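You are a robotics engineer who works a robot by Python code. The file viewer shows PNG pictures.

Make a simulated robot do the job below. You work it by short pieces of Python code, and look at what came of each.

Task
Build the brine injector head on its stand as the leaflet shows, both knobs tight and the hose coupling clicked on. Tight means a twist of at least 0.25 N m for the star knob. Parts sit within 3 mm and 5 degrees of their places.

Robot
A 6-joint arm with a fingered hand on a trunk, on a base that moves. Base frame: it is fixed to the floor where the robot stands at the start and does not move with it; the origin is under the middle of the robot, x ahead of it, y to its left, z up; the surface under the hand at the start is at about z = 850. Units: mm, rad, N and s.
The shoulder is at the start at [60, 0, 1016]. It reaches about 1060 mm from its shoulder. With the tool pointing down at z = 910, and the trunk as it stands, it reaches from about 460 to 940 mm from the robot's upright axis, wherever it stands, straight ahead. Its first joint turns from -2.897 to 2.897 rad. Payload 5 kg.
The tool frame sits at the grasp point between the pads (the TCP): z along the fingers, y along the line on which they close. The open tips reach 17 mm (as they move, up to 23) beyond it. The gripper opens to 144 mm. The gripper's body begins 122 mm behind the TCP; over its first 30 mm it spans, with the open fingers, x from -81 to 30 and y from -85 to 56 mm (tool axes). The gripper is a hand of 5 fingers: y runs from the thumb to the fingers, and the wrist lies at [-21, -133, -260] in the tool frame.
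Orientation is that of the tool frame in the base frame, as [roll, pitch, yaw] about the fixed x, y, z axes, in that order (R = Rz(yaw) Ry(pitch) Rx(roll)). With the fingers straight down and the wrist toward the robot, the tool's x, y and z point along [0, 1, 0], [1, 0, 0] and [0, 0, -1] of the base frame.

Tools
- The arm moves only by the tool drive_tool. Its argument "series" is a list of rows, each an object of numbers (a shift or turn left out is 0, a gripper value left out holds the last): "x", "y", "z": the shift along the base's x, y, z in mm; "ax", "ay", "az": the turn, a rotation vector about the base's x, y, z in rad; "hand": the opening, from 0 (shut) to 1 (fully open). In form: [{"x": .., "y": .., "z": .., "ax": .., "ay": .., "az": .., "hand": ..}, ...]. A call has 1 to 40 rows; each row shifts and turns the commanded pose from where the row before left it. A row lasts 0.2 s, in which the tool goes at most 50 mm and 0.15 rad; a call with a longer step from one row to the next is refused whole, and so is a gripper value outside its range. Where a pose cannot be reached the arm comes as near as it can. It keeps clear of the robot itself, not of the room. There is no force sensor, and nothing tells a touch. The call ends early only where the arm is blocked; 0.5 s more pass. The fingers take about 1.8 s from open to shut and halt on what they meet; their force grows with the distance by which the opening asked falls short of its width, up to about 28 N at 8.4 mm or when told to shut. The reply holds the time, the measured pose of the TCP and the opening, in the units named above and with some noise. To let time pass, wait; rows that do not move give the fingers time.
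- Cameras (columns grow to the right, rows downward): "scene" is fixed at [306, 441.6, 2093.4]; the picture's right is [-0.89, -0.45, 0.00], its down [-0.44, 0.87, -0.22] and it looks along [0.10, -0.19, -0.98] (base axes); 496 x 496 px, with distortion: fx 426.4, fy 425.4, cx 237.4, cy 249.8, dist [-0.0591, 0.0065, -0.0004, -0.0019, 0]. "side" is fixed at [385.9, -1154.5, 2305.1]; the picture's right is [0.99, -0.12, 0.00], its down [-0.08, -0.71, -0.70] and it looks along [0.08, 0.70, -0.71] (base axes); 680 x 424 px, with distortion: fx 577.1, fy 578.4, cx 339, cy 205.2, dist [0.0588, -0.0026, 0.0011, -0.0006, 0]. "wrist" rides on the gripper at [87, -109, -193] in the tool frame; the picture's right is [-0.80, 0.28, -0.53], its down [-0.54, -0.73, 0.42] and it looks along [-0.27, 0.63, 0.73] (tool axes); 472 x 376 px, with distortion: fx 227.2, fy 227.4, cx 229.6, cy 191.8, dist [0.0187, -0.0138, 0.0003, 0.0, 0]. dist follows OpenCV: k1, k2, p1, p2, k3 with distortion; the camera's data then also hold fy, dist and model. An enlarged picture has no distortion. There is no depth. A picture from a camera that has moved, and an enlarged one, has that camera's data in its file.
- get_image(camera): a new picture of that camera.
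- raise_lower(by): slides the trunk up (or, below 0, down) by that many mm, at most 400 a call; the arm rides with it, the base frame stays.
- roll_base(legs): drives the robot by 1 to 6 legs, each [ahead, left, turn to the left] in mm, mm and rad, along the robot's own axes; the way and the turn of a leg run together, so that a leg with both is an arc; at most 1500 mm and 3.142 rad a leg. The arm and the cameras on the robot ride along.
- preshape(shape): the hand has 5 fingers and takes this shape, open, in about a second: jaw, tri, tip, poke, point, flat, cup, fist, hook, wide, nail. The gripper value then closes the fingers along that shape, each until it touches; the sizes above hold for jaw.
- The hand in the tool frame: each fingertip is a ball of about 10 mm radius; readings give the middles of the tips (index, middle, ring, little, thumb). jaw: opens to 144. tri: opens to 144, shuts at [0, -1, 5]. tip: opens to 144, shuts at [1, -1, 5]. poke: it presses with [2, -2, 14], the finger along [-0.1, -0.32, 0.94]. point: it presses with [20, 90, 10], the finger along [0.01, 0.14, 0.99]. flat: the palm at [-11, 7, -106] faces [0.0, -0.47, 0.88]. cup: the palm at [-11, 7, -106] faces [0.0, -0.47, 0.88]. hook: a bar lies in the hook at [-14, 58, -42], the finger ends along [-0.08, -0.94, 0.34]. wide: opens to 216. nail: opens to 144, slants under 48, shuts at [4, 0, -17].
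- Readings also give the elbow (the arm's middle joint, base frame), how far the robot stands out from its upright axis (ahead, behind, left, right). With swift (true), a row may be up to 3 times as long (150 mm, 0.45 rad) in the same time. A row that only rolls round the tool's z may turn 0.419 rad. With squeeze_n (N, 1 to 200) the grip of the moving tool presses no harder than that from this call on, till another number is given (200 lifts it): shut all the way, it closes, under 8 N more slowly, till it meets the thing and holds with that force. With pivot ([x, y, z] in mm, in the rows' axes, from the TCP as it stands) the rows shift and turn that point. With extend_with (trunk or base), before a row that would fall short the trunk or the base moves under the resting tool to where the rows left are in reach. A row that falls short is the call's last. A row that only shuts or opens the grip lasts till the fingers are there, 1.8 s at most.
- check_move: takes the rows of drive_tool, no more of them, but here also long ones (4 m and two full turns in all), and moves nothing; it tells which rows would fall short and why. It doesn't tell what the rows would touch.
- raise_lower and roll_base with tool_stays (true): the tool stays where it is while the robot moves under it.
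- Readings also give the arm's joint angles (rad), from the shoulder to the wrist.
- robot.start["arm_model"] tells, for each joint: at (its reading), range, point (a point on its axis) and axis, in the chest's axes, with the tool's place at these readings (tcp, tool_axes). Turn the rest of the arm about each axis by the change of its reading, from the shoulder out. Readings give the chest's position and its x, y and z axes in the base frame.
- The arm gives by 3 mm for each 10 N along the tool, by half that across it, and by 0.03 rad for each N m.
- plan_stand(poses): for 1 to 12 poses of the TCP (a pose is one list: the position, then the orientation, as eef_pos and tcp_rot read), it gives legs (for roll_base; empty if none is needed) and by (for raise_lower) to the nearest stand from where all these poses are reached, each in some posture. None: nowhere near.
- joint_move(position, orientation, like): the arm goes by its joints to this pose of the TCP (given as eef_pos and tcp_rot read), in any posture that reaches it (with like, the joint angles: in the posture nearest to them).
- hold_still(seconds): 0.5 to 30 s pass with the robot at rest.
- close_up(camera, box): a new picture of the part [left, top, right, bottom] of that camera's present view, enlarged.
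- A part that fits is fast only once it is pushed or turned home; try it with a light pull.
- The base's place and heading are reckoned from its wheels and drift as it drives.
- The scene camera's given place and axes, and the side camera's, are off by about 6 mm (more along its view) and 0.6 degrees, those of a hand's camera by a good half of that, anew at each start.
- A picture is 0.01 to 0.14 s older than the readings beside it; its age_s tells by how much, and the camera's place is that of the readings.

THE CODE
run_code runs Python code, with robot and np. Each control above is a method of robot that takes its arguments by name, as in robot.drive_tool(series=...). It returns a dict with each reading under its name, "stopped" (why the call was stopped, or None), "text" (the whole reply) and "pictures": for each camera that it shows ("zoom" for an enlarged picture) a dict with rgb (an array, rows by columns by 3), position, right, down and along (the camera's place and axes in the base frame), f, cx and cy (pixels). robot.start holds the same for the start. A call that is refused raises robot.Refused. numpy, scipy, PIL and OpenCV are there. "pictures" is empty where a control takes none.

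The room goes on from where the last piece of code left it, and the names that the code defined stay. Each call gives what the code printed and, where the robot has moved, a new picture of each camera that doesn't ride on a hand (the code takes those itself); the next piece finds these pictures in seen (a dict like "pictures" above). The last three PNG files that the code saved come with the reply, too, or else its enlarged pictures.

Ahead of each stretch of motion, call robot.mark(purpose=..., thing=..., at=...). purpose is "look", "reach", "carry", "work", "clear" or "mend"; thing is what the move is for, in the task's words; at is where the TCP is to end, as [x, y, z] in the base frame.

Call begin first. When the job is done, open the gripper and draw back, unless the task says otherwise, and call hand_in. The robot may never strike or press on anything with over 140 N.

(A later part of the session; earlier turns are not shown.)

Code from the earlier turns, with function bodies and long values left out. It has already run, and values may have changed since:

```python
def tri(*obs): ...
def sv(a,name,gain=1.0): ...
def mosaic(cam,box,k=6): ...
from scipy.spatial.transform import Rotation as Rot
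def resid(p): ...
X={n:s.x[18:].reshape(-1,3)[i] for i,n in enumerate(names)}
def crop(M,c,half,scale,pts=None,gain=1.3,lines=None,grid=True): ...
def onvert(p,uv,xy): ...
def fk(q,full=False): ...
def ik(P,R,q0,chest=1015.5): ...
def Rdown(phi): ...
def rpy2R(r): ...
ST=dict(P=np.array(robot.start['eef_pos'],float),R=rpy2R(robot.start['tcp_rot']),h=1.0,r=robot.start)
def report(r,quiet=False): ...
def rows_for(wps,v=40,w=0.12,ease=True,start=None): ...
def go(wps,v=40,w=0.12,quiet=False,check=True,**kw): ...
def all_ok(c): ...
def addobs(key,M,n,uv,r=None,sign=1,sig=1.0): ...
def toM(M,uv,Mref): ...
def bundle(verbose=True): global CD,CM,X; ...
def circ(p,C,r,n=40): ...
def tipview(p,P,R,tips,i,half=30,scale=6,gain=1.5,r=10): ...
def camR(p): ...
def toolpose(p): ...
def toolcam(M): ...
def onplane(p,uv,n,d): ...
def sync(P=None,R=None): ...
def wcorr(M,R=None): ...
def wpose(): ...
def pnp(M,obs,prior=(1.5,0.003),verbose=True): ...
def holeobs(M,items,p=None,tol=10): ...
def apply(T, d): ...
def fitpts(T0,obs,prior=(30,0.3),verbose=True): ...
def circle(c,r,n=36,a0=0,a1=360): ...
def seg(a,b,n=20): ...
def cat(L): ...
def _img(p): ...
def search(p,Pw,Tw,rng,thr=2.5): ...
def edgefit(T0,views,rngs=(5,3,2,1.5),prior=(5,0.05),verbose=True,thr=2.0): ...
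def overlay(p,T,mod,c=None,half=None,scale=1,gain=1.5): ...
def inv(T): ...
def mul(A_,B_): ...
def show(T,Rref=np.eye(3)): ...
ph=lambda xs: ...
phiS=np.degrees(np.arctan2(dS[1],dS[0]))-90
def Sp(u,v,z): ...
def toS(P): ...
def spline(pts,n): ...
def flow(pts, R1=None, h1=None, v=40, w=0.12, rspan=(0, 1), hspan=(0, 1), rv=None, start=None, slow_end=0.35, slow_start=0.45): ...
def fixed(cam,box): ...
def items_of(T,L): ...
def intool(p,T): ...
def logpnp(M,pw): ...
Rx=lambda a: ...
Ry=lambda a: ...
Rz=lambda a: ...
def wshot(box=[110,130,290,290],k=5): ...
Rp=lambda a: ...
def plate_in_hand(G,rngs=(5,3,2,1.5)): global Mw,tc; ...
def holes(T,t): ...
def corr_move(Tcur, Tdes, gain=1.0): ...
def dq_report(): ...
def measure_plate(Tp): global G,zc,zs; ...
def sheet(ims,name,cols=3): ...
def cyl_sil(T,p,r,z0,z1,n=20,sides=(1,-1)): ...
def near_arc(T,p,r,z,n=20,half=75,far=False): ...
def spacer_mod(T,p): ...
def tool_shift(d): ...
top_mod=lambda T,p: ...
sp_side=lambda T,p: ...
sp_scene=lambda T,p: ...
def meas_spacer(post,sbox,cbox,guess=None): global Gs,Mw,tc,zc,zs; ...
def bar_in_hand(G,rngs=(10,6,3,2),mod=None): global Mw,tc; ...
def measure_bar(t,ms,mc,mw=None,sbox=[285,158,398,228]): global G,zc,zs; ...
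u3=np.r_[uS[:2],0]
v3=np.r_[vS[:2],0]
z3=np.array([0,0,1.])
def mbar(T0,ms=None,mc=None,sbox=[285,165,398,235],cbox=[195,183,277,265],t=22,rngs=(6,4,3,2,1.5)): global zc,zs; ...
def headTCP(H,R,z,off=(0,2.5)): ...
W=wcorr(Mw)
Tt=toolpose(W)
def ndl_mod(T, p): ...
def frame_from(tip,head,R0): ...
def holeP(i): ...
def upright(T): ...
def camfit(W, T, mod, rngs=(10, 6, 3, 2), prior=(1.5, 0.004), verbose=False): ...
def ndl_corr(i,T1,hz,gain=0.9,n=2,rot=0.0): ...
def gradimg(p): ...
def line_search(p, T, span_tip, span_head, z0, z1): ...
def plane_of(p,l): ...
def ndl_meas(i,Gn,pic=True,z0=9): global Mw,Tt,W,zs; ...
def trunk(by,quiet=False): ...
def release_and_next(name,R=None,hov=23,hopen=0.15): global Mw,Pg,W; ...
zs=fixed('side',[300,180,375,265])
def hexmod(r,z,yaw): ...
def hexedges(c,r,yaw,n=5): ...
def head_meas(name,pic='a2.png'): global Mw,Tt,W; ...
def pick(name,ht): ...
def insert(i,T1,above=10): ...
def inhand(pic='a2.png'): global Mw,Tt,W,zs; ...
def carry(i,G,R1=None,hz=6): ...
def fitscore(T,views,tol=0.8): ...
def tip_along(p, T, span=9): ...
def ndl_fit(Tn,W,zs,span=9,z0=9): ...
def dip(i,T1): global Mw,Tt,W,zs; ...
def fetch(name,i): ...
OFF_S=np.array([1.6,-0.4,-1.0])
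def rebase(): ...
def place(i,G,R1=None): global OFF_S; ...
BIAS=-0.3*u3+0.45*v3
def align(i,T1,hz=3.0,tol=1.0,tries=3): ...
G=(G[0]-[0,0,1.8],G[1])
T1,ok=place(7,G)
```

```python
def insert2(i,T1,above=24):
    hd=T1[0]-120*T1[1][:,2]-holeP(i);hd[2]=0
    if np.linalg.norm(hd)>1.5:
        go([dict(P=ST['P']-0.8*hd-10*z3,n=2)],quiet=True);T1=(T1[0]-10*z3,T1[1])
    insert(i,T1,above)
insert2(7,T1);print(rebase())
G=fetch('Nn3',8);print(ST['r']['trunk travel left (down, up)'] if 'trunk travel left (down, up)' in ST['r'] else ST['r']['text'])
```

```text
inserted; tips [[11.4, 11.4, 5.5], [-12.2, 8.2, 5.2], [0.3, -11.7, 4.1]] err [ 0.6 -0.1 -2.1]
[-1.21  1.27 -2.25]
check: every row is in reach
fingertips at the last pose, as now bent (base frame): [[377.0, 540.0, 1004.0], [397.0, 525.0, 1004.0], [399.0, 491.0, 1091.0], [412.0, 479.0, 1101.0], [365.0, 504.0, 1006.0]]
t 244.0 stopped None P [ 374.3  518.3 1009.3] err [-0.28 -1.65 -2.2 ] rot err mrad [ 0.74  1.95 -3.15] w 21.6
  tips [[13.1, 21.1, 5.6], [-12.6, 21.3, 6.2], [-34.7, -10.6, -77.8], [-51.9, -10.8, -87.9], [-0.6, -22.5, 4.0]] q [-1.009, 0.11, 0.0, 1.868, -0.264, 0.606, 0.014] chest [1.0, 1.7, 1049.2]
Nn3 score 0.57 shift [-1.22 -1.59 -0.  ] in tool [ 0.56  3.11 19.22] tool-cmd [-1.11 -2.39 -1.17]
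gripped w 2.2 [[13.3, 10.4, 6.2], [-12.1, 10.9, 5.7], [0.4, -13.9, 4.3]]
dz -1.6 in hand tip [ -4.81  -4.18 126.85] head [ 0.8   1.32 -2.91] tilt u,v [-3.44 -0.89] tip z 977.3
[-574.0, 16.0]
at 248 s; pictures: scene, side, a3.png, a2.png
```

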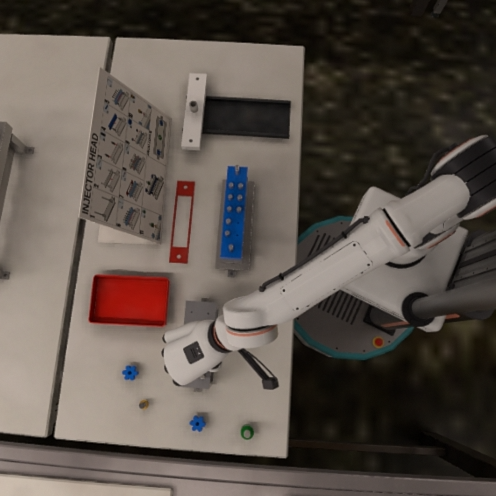

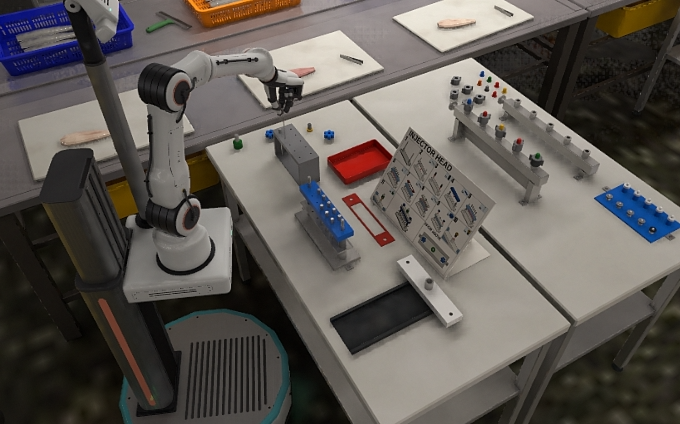

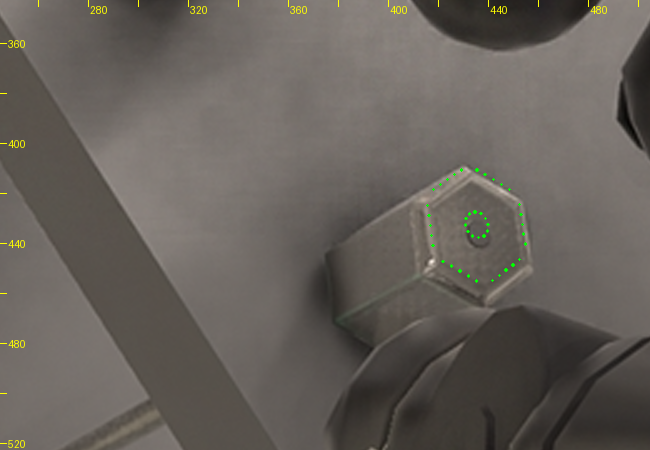

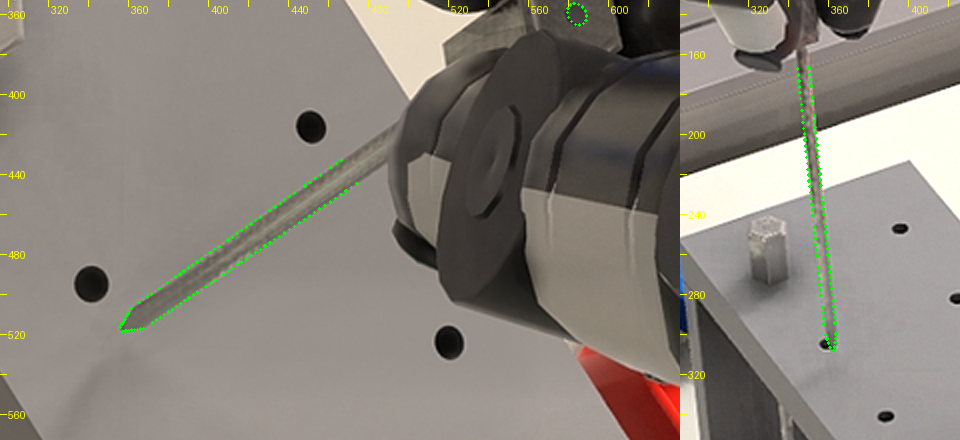

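```python
T1,ok=place(8,G)
```

```text
dz -0.4 tip-hole uvz [ 2.69 -0.85  7.11] tilt u,v deg [-0.35 -0.03] tool-cmd [-0.87  1.46 -2.46] G [ -5.47  -4.61 126.42] head [ 0.89  1.03 -3.3 ]
dz -0.6 tip-hole uvz [-1.82 -0.15  3.6 ] tilt u,v deg [-0.49  0.13] tool-cmd [-0.76 -0.13 -2.32] G [ -5.32  -4.68 125.96] head [ 1.08  0.76 -3.77]
dz 0.2 tip-hole uvz [-1.03  1.23  3.32] tilt u,v deg [-0.58  0.08] tool-cmd [ 0.09  0.07 -1.73] G [ -5.39  -4.57 126.23] head [ 0.97  0.91 -3.5 ]
dz 0.2 tip-hole uvz [ 2.74 -0.19  1.85] tilt u,v deg [ 1.25 -0.62] tool-cmd [ 0.85 -0.75 -2.01] G [ -1.11  -3.55 127.32] head [ 0.84  1.25 -2.58]
at 252 s; pictures: scene, side, a1.png
```

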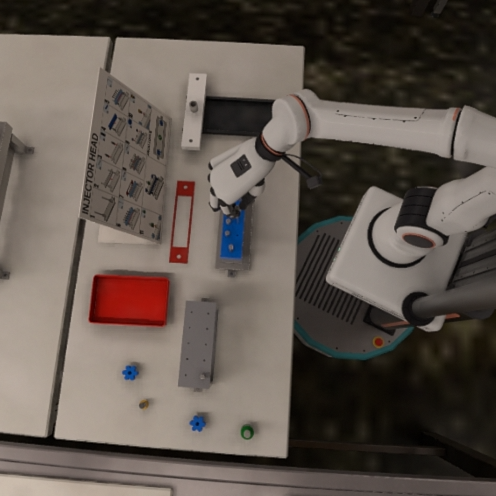

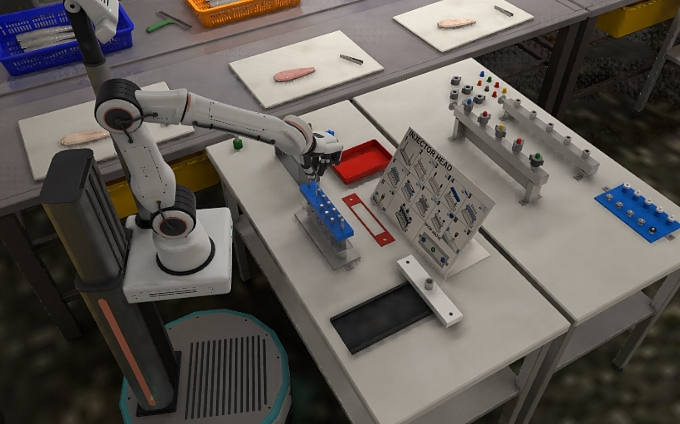

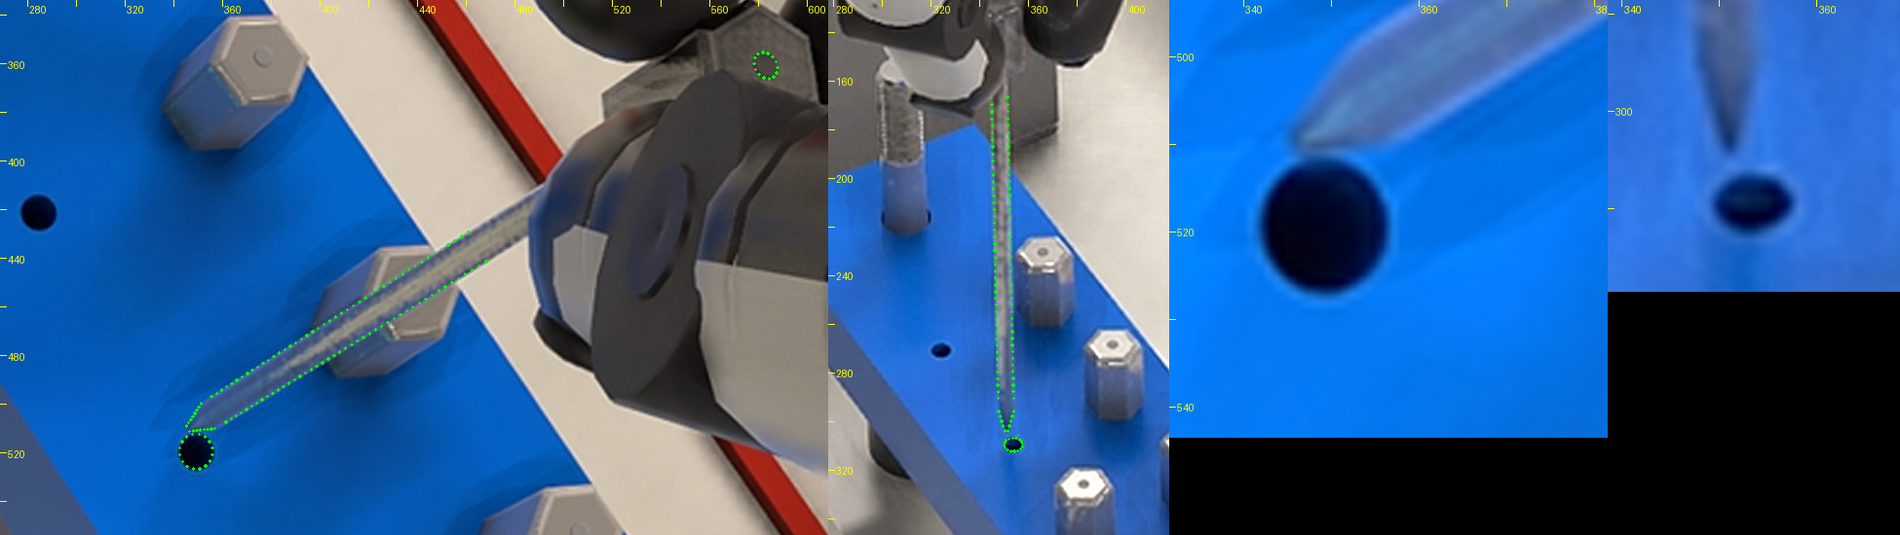

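```python
T1,ok=align(8,T1,tol=1.15)
if ok: T1,ok=dip(8,T1)
```

```text
dz -2.2 tip-hole uvz [-2.11 -2.45  9.55] tilt u,v deg [ 2.71 -2.25] tool-cmd [ 8.47 -6.18  2.85] G [ -0.53  -3.83 125.52] head [ 2.53 -1.21 -4.42]
dz 2.0 tip-hole uvz [ 0.69  0.69 -5.04] tilt u,v deg [-2.92  1.07] tool-cmd [ 0.19 -0.37 -3.18] G [ -1.26  -5.87 127.  ] head [ 0.83  1.27 -2.79]
dz 0.2 tip-hole uvz [0.45 0.47 3.48] tilt u,v deg [0.   0.25] tool-cmd [ 0.11 -0.44 -2.58] G [ -0.57  -5.42 126.64] head [ 1.01  1.02 -3.19]
tip-hole uvz [ 0.09  0.62 -3.62] tilt u,v deg [-0.03  0.2 ] tool-cmd [ 0.28 -0.65 -1.94] G [ -0.62  -5.34 126.7 ] head [ 0.88  1.16 -3.13]
dip ok True slip 0.12
at 256 s; pictures: scene, side, a1.png
```

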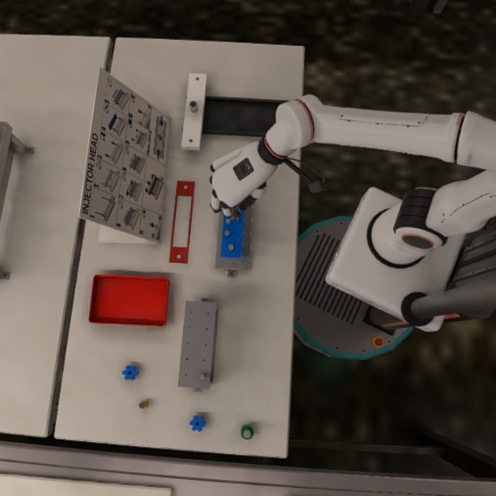

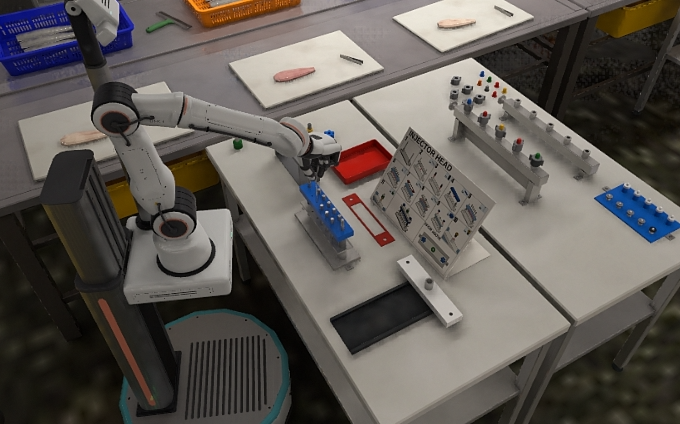

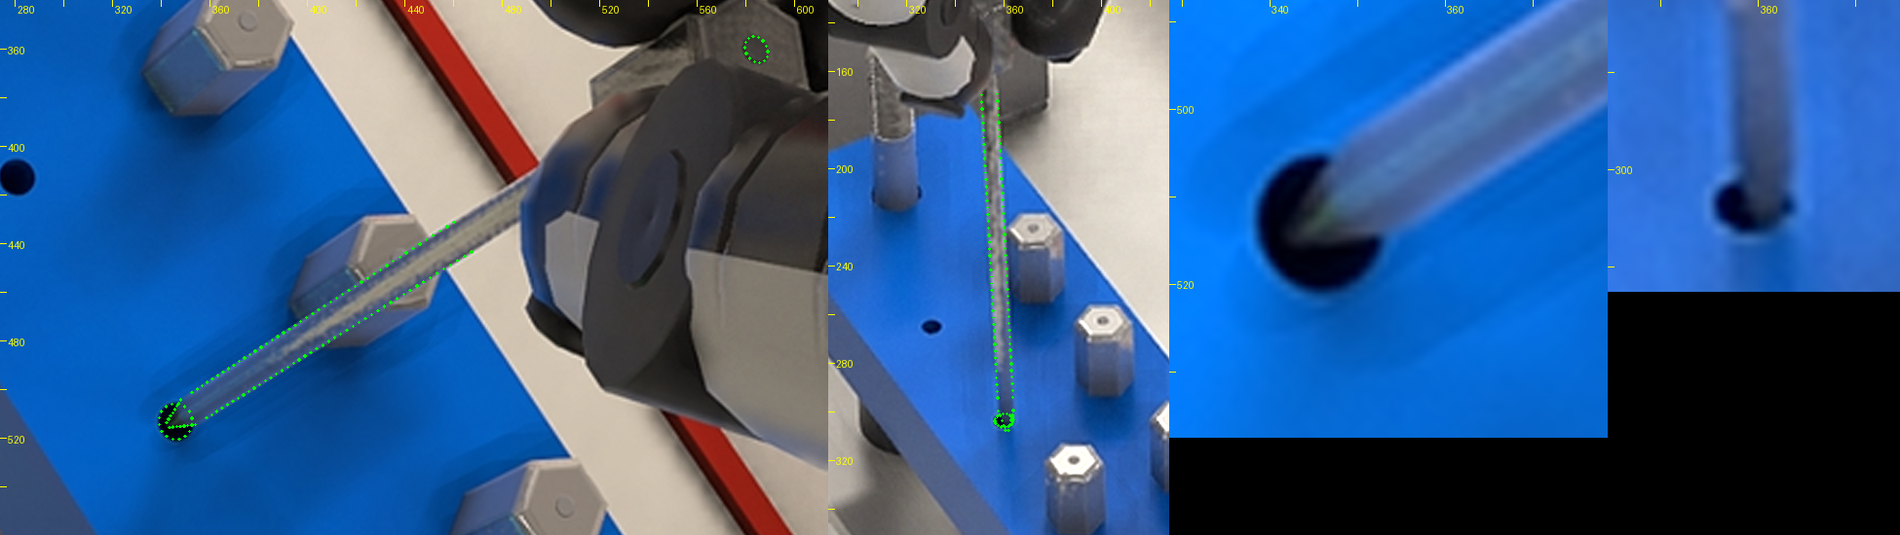

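```python
def camfit(W,T,mod,rngs=(7,5,3,2),prior=(1.5,0.004),verbose=False):
    best=None
    for d0 in ([0,0,0],[0,-1.2,0],[-1.2,-0.5,0],[1.2,-0.5,0],[0,1.2,0]):
        T2=edgefit((T[0]+np.array(d0,float),T[1]),[(W,mod)],rngs=rngs,prior=prior,thr=1.5,verbose=False)
        sc=fitscore(T2,[(W,mod)],0.6)[0].mean();D=mul(T,inv(T2))
        sh=np.linalg.norm(D[0]+D[1]@W['position']-W['position']);an=np.linalg.norm(Rot.from_matrix(D[1]).as_rotvec())
        sc-=0.02*max(0,sh-2.5)
        if best is None or sc>best[0]: best=(sc,D,sh,an)
    sc,D,sh,an=best
    if verbose or sh>3.5: print('camfit score',round(sc,2),'shift',round(sh,1),'mrad',round(an*1e3,1))
    assert sh<5.5 and an<0.012,'camera fit implausible'
    N=dict(W);N['position']=D[0]+D[1]@W['position']
    for k in ('right','down','along'): N[k]=D[1]@W[k]
    return N
insert2(8,T1);print(rebase(),ST['r']['trunk travel left (down, up)'])
release_and_next('Nn4')
ht=head_meas('Nn4','a3.png')
```

```text
inserted; tips [[11.8, 8.7, 5.7], [-13.3, 10.2, 5.2], [0.9, -11.9, 4.0]] err [ 0.3 -1.8 -1.7]
[-0.85 -1.04 -0.72] [-482.0, 108.0]
check: every row is in reach
fingertips at the last pose, as now bent (base frame): [[361.0, 577.0, 1003.0], [380.0, 562.0, 1004.0], [380.0, 525.0, 1091.0], [394.0, 516.0, 1100.0], [349.0, 542.0, 1005.0]]
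t 261.6 stopped None P [ 358.6  557.6 1006.3] err [-0.12  0.77 -5.2 ] rot err mrad [-1.87  0.17 -2.15] w 21.8
  tips [[12.0, 20.3, 5.8], [-12.6, 21.0, 4.8], [-35.0, -9.0, -78.8], [-53.1, -11.6, -87.4], [0.5, -21.9, 4.2]] q [-1.08, 0.204, 0.0, 1.82, -0.354, 0.567, 0.171] chest [1.1, 2.1, 1072.6]
Nn4 score 0.9 shift [-1.07 -1.58 -0.  ] in tool [-1.67  0.82 15.33] tool-cmd [-1.39  0.8  -5.07]
at 262 s; pictures: scene, side, a3.png
```

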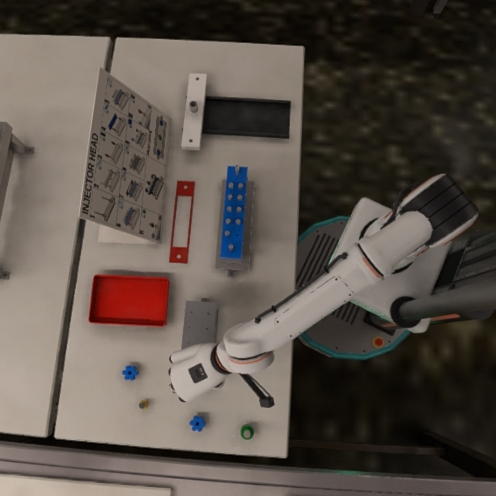

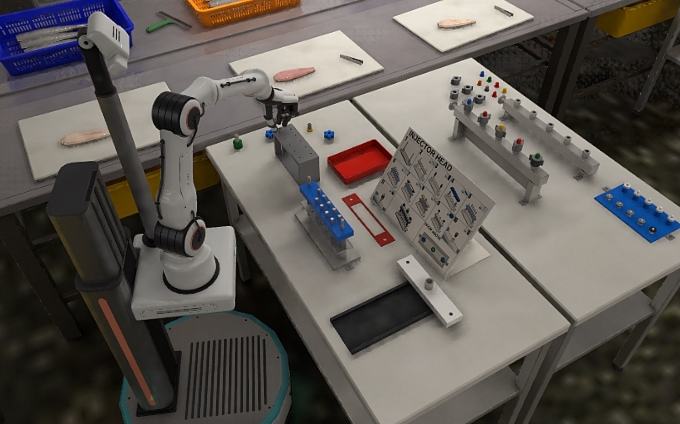

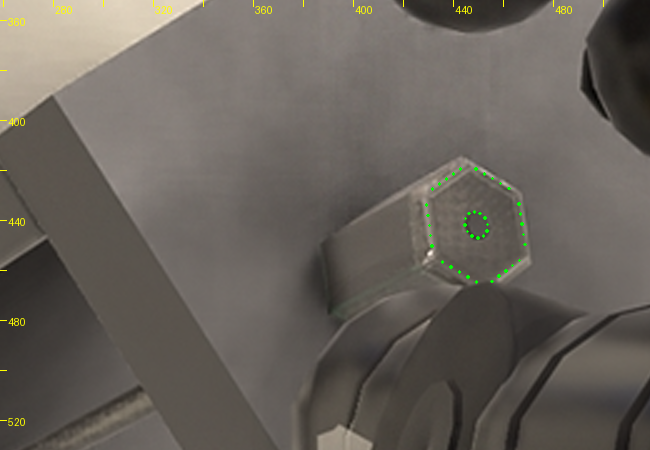

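```python
pick('Nn4',ht)
robot.mark(purpose='carry',thing='needle',at=list(holeP(9)+[0,0,40]))
P0=ST['P'].copy()
go([dict(P=P0+[0,0,6],n=1),dict(P=P0+[0,0,22],n=1),dict(P=P0+[0,0,112],n=3),dict(P=P0+[0,0,124],n=1)],quiet=True)
G=inhand()
OFF_S=0.5*(Tt[0]-ST['P'])+0.5*(ST['mP']-ST['P']+[-0.6,1.2,0.3])+np.array([0.5,0,0.5])
carry(9,G,Rdown(phiS+18));T1=ndl_meas(9,G)
```

```text
gripped w 1.6 [[12.7, 9.8, 6.1], [-11.5, 9.1, 4.7], [0.0, -11.9, 3.4]]
dz 6.8 in hand tip [ -2.11  -2.22 135.12] head [0.17 3.63 5.27] tilt u,v [-2.18 -1.87] tip z 981.3
dz -3.4 tip-hole uvz [-1.39 -4.72 10.69] tilt u,v deg [-0.31 -1.26] tool-cmd [ 0.01  0.22 -0.18] G [ -0.73  -5.72 131.49] head [0.91 2.31 1.75]
at 268 s; pictures: scene, side, a2.png, a1.png
```

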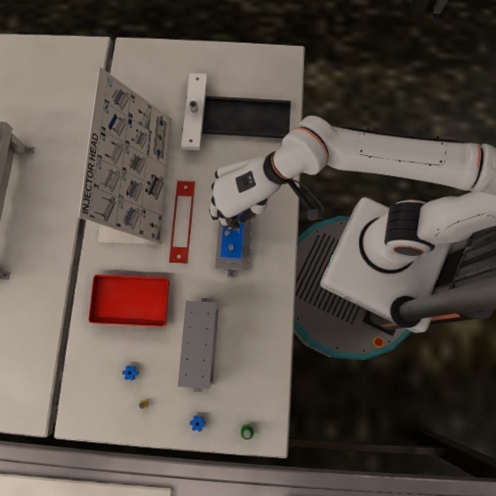

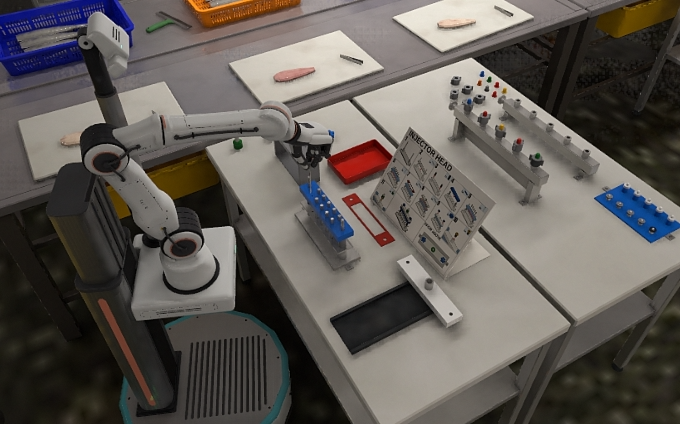

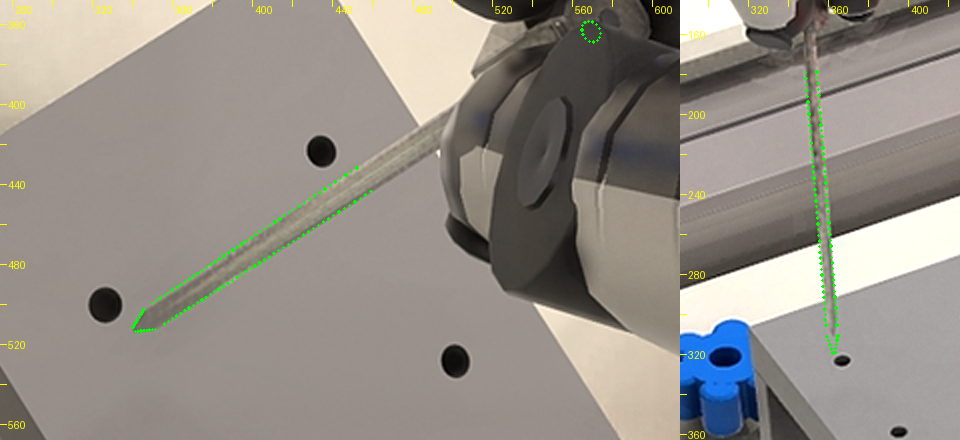

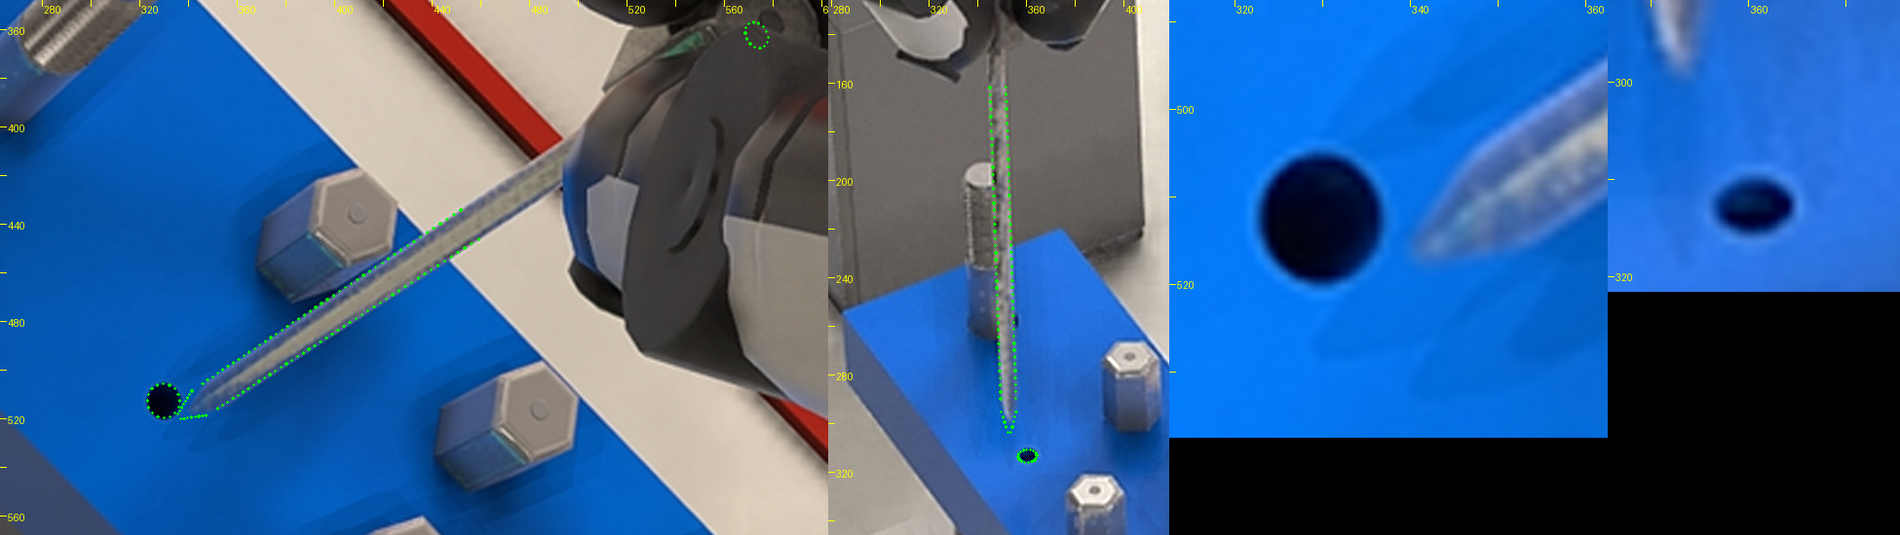

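```python
tp,e=tri((W,(340.3,516.6)),(zs,(352.5,299.3)));print(toS(tp)-toS(holeP(9)),e,Tt[1].T@(tp-Tt[0]))
T1=(T1[0]+T1[1][:,2]*((tp-T1[0])@T1[1][:,2]),T1[1])
ndl_meas.__defaults__=(True,10.5,7)
T1,ok=align(9,T1,tol=1.1)
if ok: T1,ok=dip(9,T1)
```

```text
[-1.41 -4.89 14.13] [0.08078672201063253, 0.08078672201062789] [ -0.65  -5.74 128.04]
tip-hole uvz [0.21 1.2  1.09] tilt u,v deg [-0.05 -0.01] tool-cmd [ 0.8   1.14 -1.53] G [ -0.95  -5.54 128.62] head [ 1.09  2.43 -1.12]
tip-hole uvz [ 0.38  1.87 -0.89] tilt u,v deg [0.08 0.11] tool-cmd [1.31 1.31 0.92] G [ -0.8   -5.66 127.75] head [ 1.06  2.34 -1.99]
dip ok False slip 0.89
at 269 s; pictures: scene, side, a1.png
```

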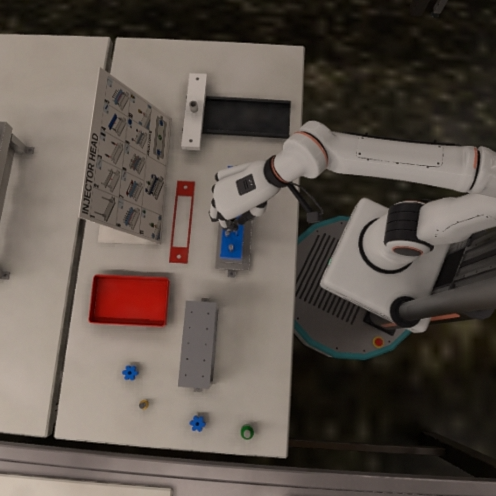

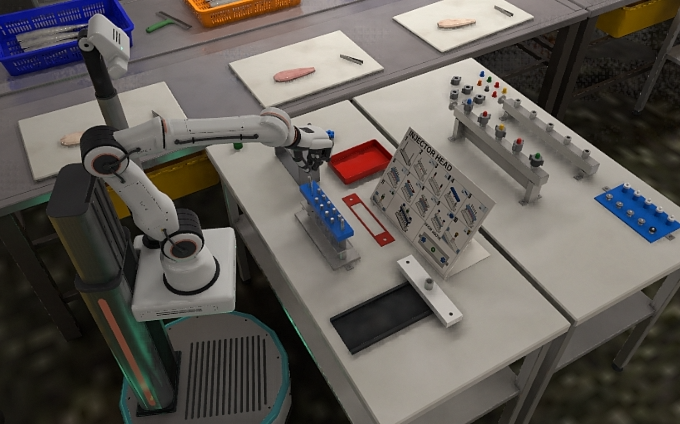

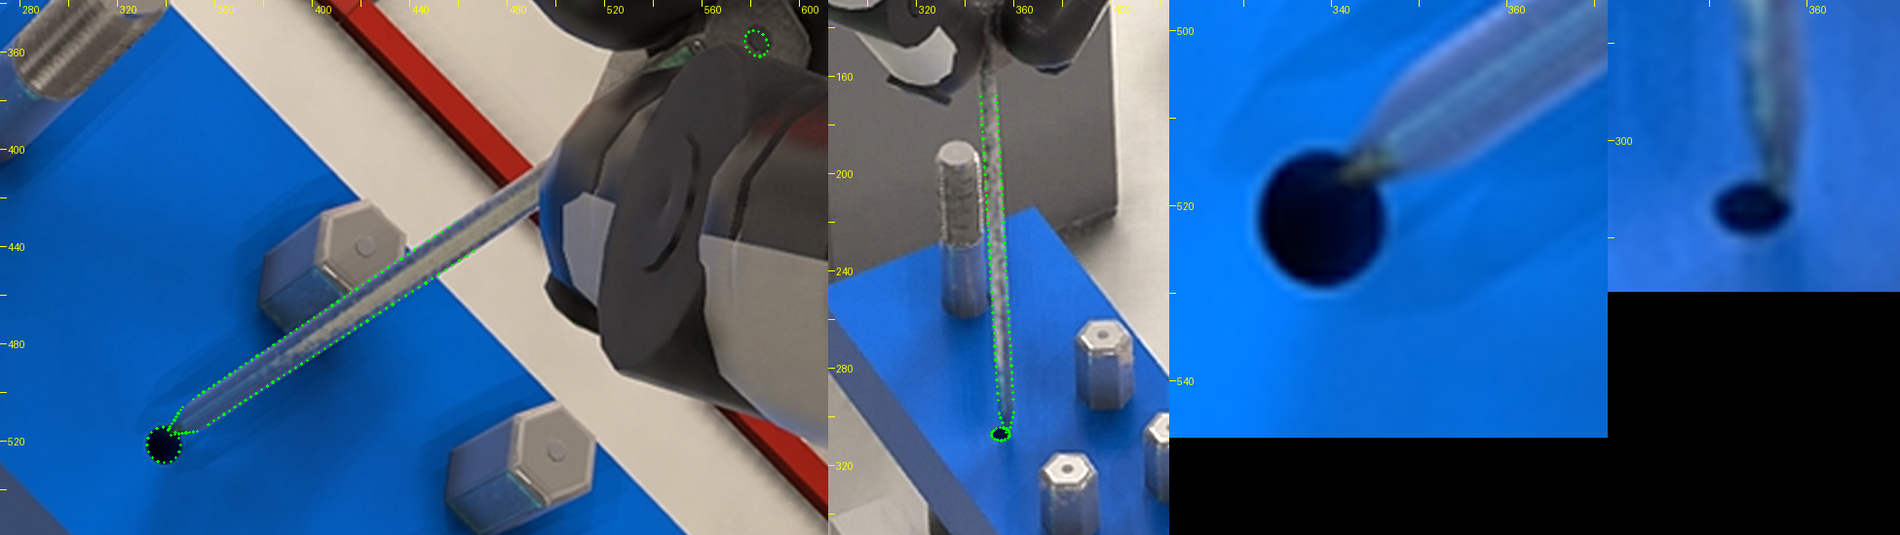

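```python
Gn=mul(inv(Tt),T1);P0=ST['P'].copy()
go([dict(P=P0-1.2*v3-0.2*u3-1*z3,n=1),dict(P=P0-1.4*v3-0.2*u3-5*z3,n=2)],quiet=True)
T1=ndl_meas(9,Gn,z0=12,span=3)
```

```text
tip-hole uvz [ 0.52  1.76 -3.72] tilt u,v deg [0.56 0.43] tool-cmd [1.83 1.39 2.45] G [ -0.61  -4.8  127.17] head [ 0.45  2.25 -2.63]
at 270 s; pictures: scene, side, a1.png
```

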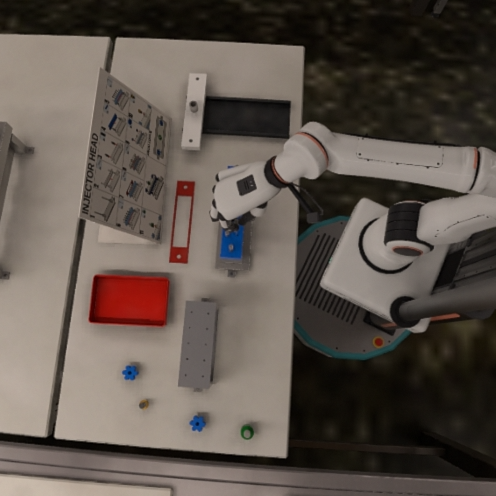

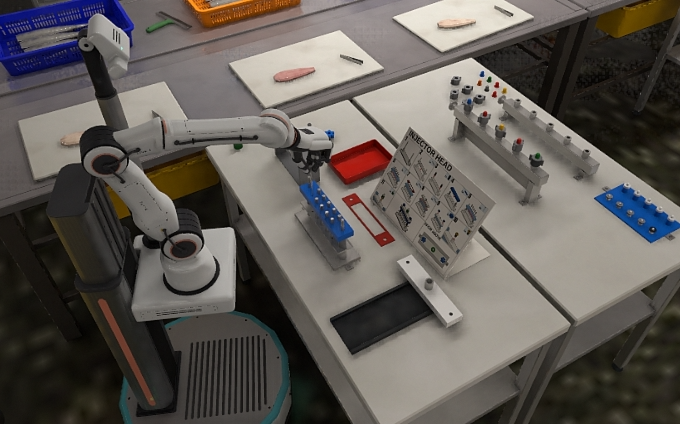

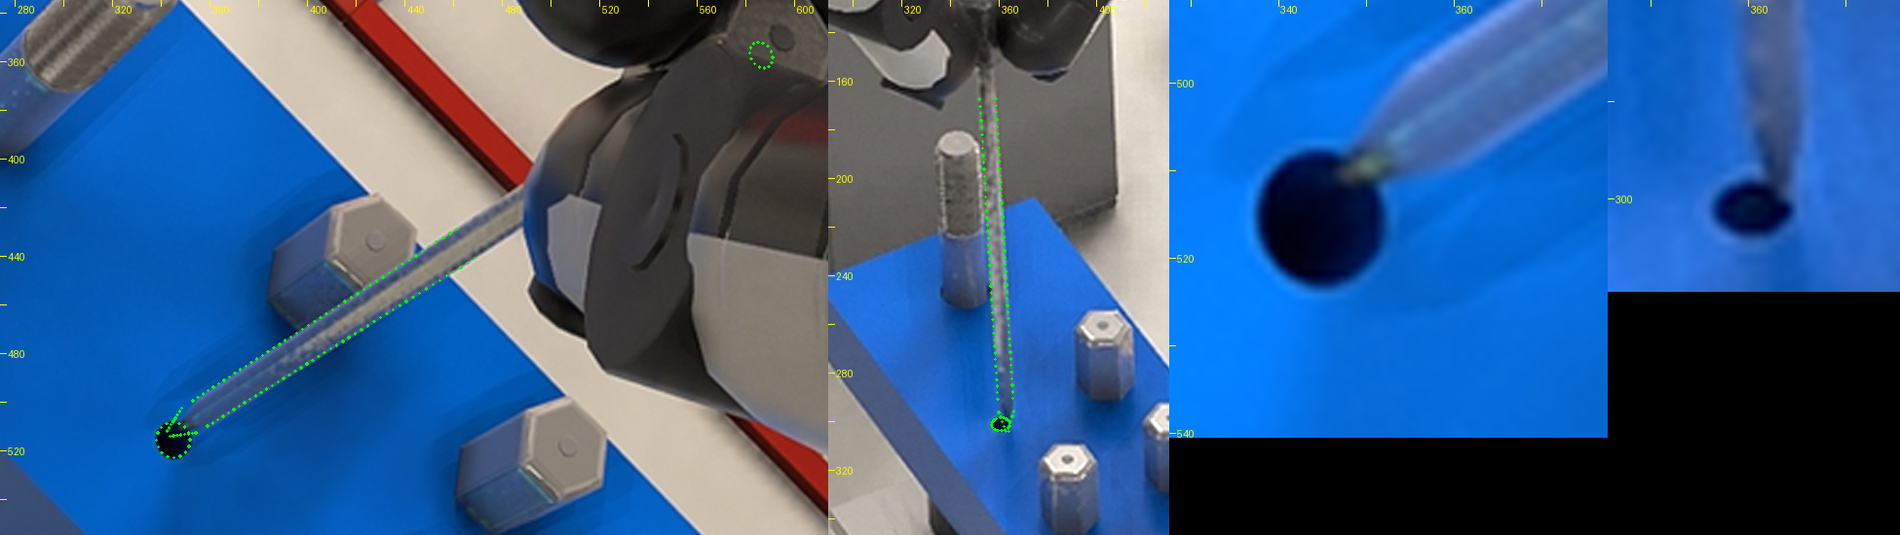

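```python
robot.mark(purpose='mend',thing='needle',at=list(ST['P']+[0,0,7]))
Gn=mul(inv(Tt),(T1[0]+[0,0,3.2],T1[1]));P0=ST['P'].copy()
go([dict(P=P0+4*z3,n=1),dict(P=P0+8*z3-0.5*v3,n=1)],quiet=True)
T1=ndl_meas(9,Gn,z0=9,span=10)
```

```text
dz 2.2 tip-hole uvz [-1.78 -1.21  2.41] tilt u,v deg [-0.64 -0.36] tool-cmd [ 0.79  0.79 -1.01] G [ -2.4   -6.16 125.46] head [ 0.88  3.   -4.18]
at 271 s; pictures: scene, side, a1.png
```

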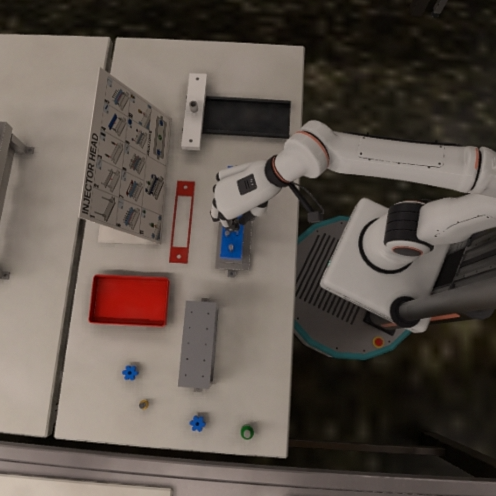

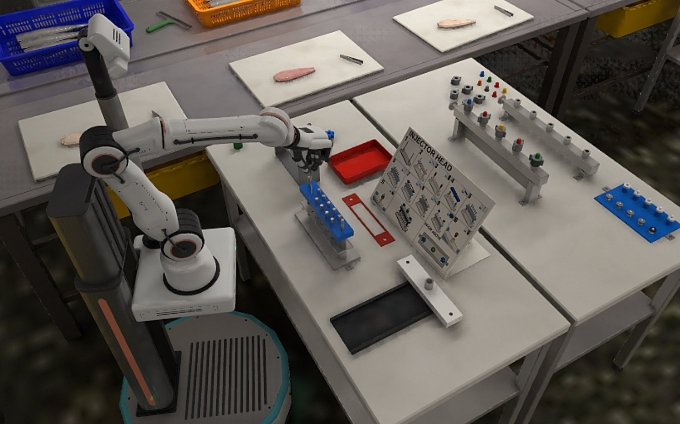

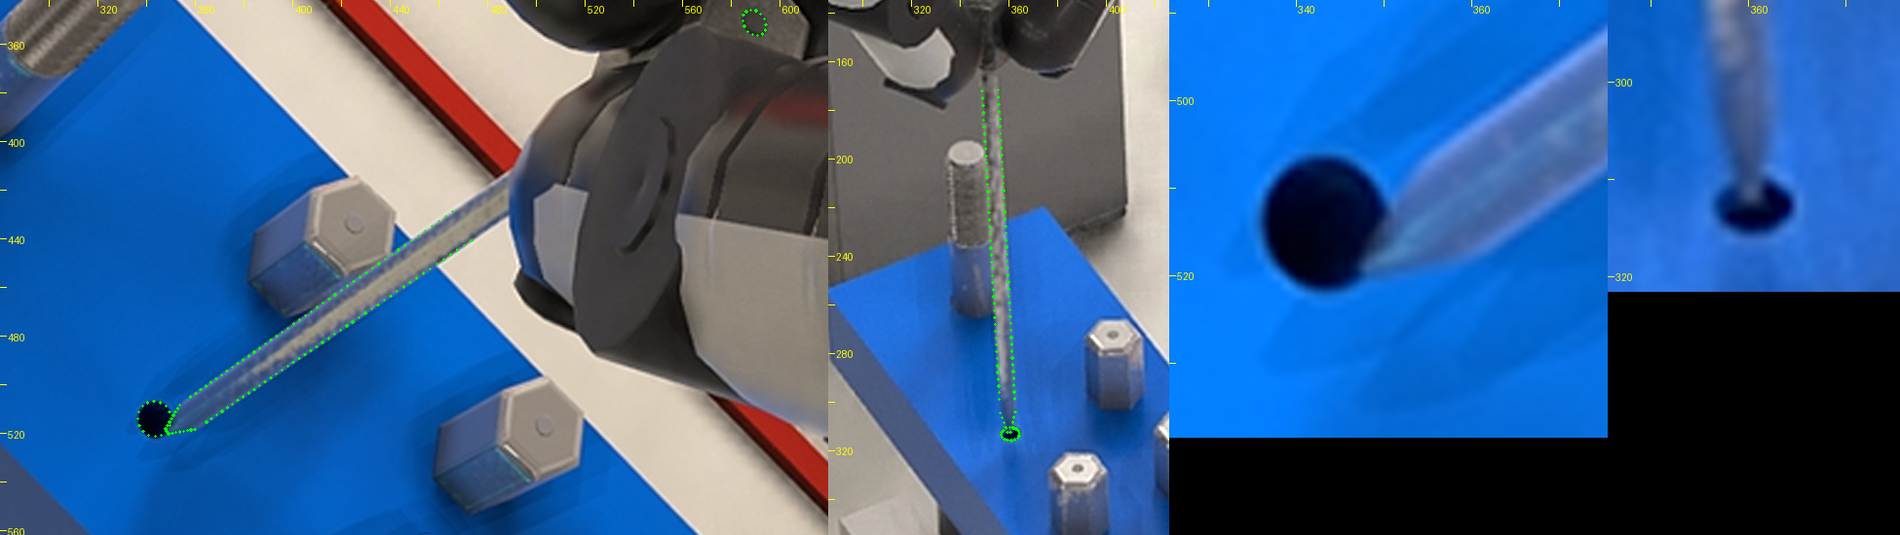

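```python
robot.mark(purpose='carry',thing='needle',at=list(holeP(9)+[0,0,40]))
BIAS=np.zeros(3)
T1,ok=align(9,T1,tol=0.95)
if ok: T1,ok=dip(9,(T1[0]+[0,0,0.8],T1[1]))
```

```text
tip-hole uvz [2.76 0.24 2.21] tilt u,v deg [ 1.15 -0.29] tool-cmd [ 1.34  0.51 -1.53] G [  1.17  -4.95 125.36] head [ 0.5   2.87 -4.4 ]
tip-hole uvz [1.42 0.67 2.06] tilt u,v deg [0.33 0.26] tool-cmd [ 1.01  1.14 -1.87] G [  1.12  -4.9  125.48] head [ 0.43  2.93 -4.29]
tip-hole uvz [0.72 0.36 3.56] tilt u,v deg [0.31 0.32] tool-cmd [ 1.3   1.55 -1.26] G [  1.27  -5.09 125.01] head [ 0.67  2.65 -4.76]
tip-hole uvz [ 0.61  0.35 -4.57] tilt u,v deg [0.15 0.19] tool-cmd [ 1.09  1.81 -0.56] G [  1.07  -5.08 125.28] head [ 0.49  2.96 -4.47]
dip ok True slip 1.08
at 274 s; pictures: scene, side, a1.png
```

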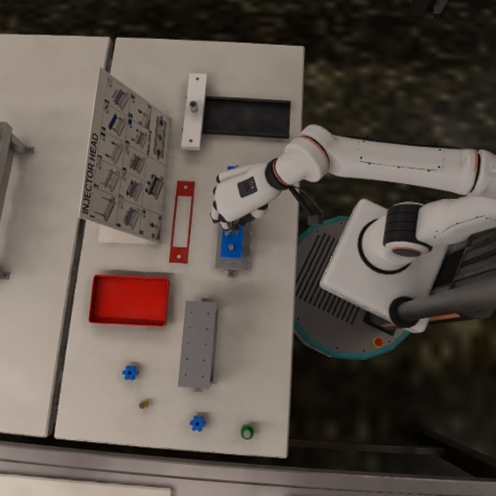

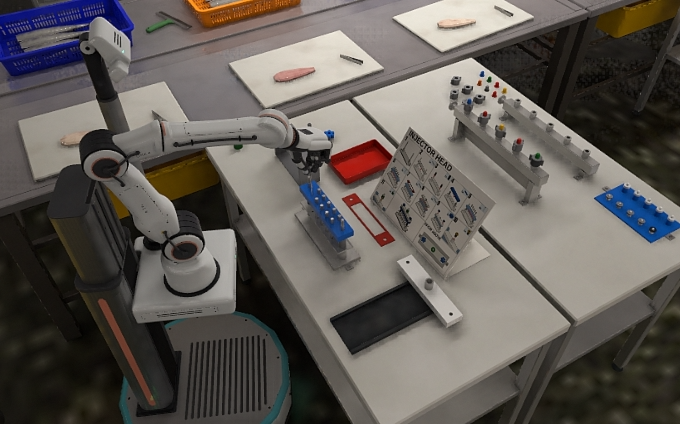

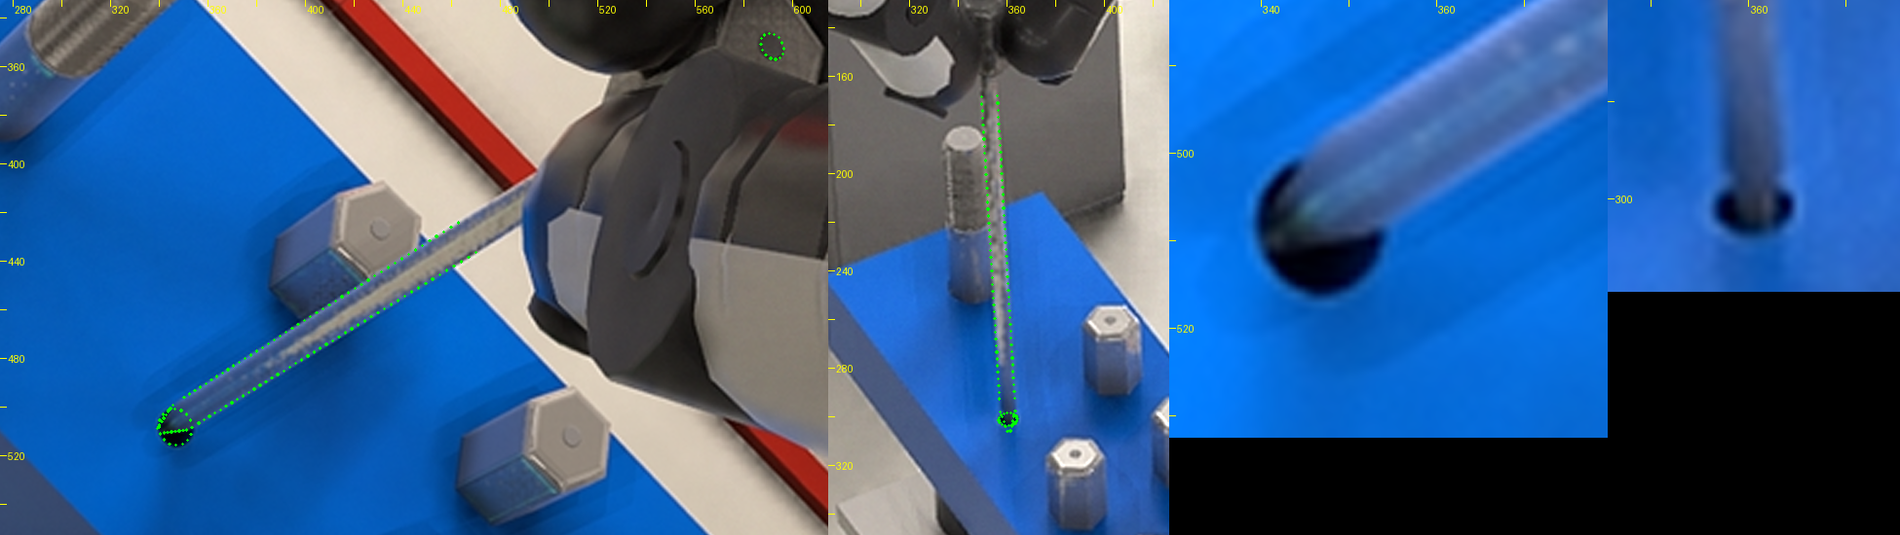

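```python
insert2(9,T1,above=28);print(rebase())
P0=ST['P'].copy()
robot.mark(purpose='clear',thing='needle',at=list(P0+[0,0,35]))
go([dict(h=0.10,n=1)],quiet=True)
Gc=(X['G0']+X['G1'])/2;dG=X['G0']-X['G1'];phiG=np.degrees(np.arctan2(dG[1],dG[0]))-90;print(Gc,toS(Gc),phiG)
RG=Rdown(phiG)
robot.mark(purpose='reach',thing='gasket',at=[Gc[0],Gc[1],871])
Ph=np.r_[Gc[:2],1030]
w=flow([P0+[0,0,20],P0+[0,0,36]+10*v3-6*u3,Sp(30,85,1070),Sp(5,148,1052),Ph],RG,0.33,v=40,rspan=(0.15,0.9),hspan=(0.15,0.85))
go(w)
zs=fixed('side',[290,130,440,275]);zc=fixed('scene',[140,160,270,285])
sheet([crop(zs,np.array(zs['rgb'].shape[1::-1])/2,np.array(zs['rgb'].shape[1::-1])/2,1.6,gain=1.3)],'a1.png')
Mw=mosaic('wrist',[60,60,380,340],3);sv(Mw['rgb'],'a2.png',1.3)
```

```text
inserted; tips [[11.6, 9.5, 6.8], [-11.8, 9.1, 4.8], [0.8, -12.5, 3.4]] err [ 1.5  0.8 -1.3]
[ 0.52  1.84 -0.49]
[634.61 197.38 856.3 ] [  0.8  161.05 856.3 ] 23.206873827434634
check: every row is in reach
fingertips at the last pose, as now bent (base frame): [[647.0, 214.0, 1023.0], [656.0, 192.0, 1024.0], [643.0, 161.0, 1110.0], [646.0, 145.0, 1118.0], [618.0, 189.0, 1024.0]]
t 279.4 stopped None P [ 635.6  197.5 1029.4] err [ 0.99  0.12 -0.6 ] rot err mrad [-0.63  1.46 -0.83] w 46.2
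  tips [[11.5, 33.3, 6.1], [-11.8, 33.6, 6.0], [-36.1, -10.0, -78.4], [-50.8, -12.1, -88.0], [-1.3, -35.1, 3.5]] q [-0.264, 0.082, 0.0, 1.684, -0.103, 0.862, -0.431] chest [0.5, 0.9, 981.3]
at 279 s; pictures: scene, side, a1.png, a2.png
```

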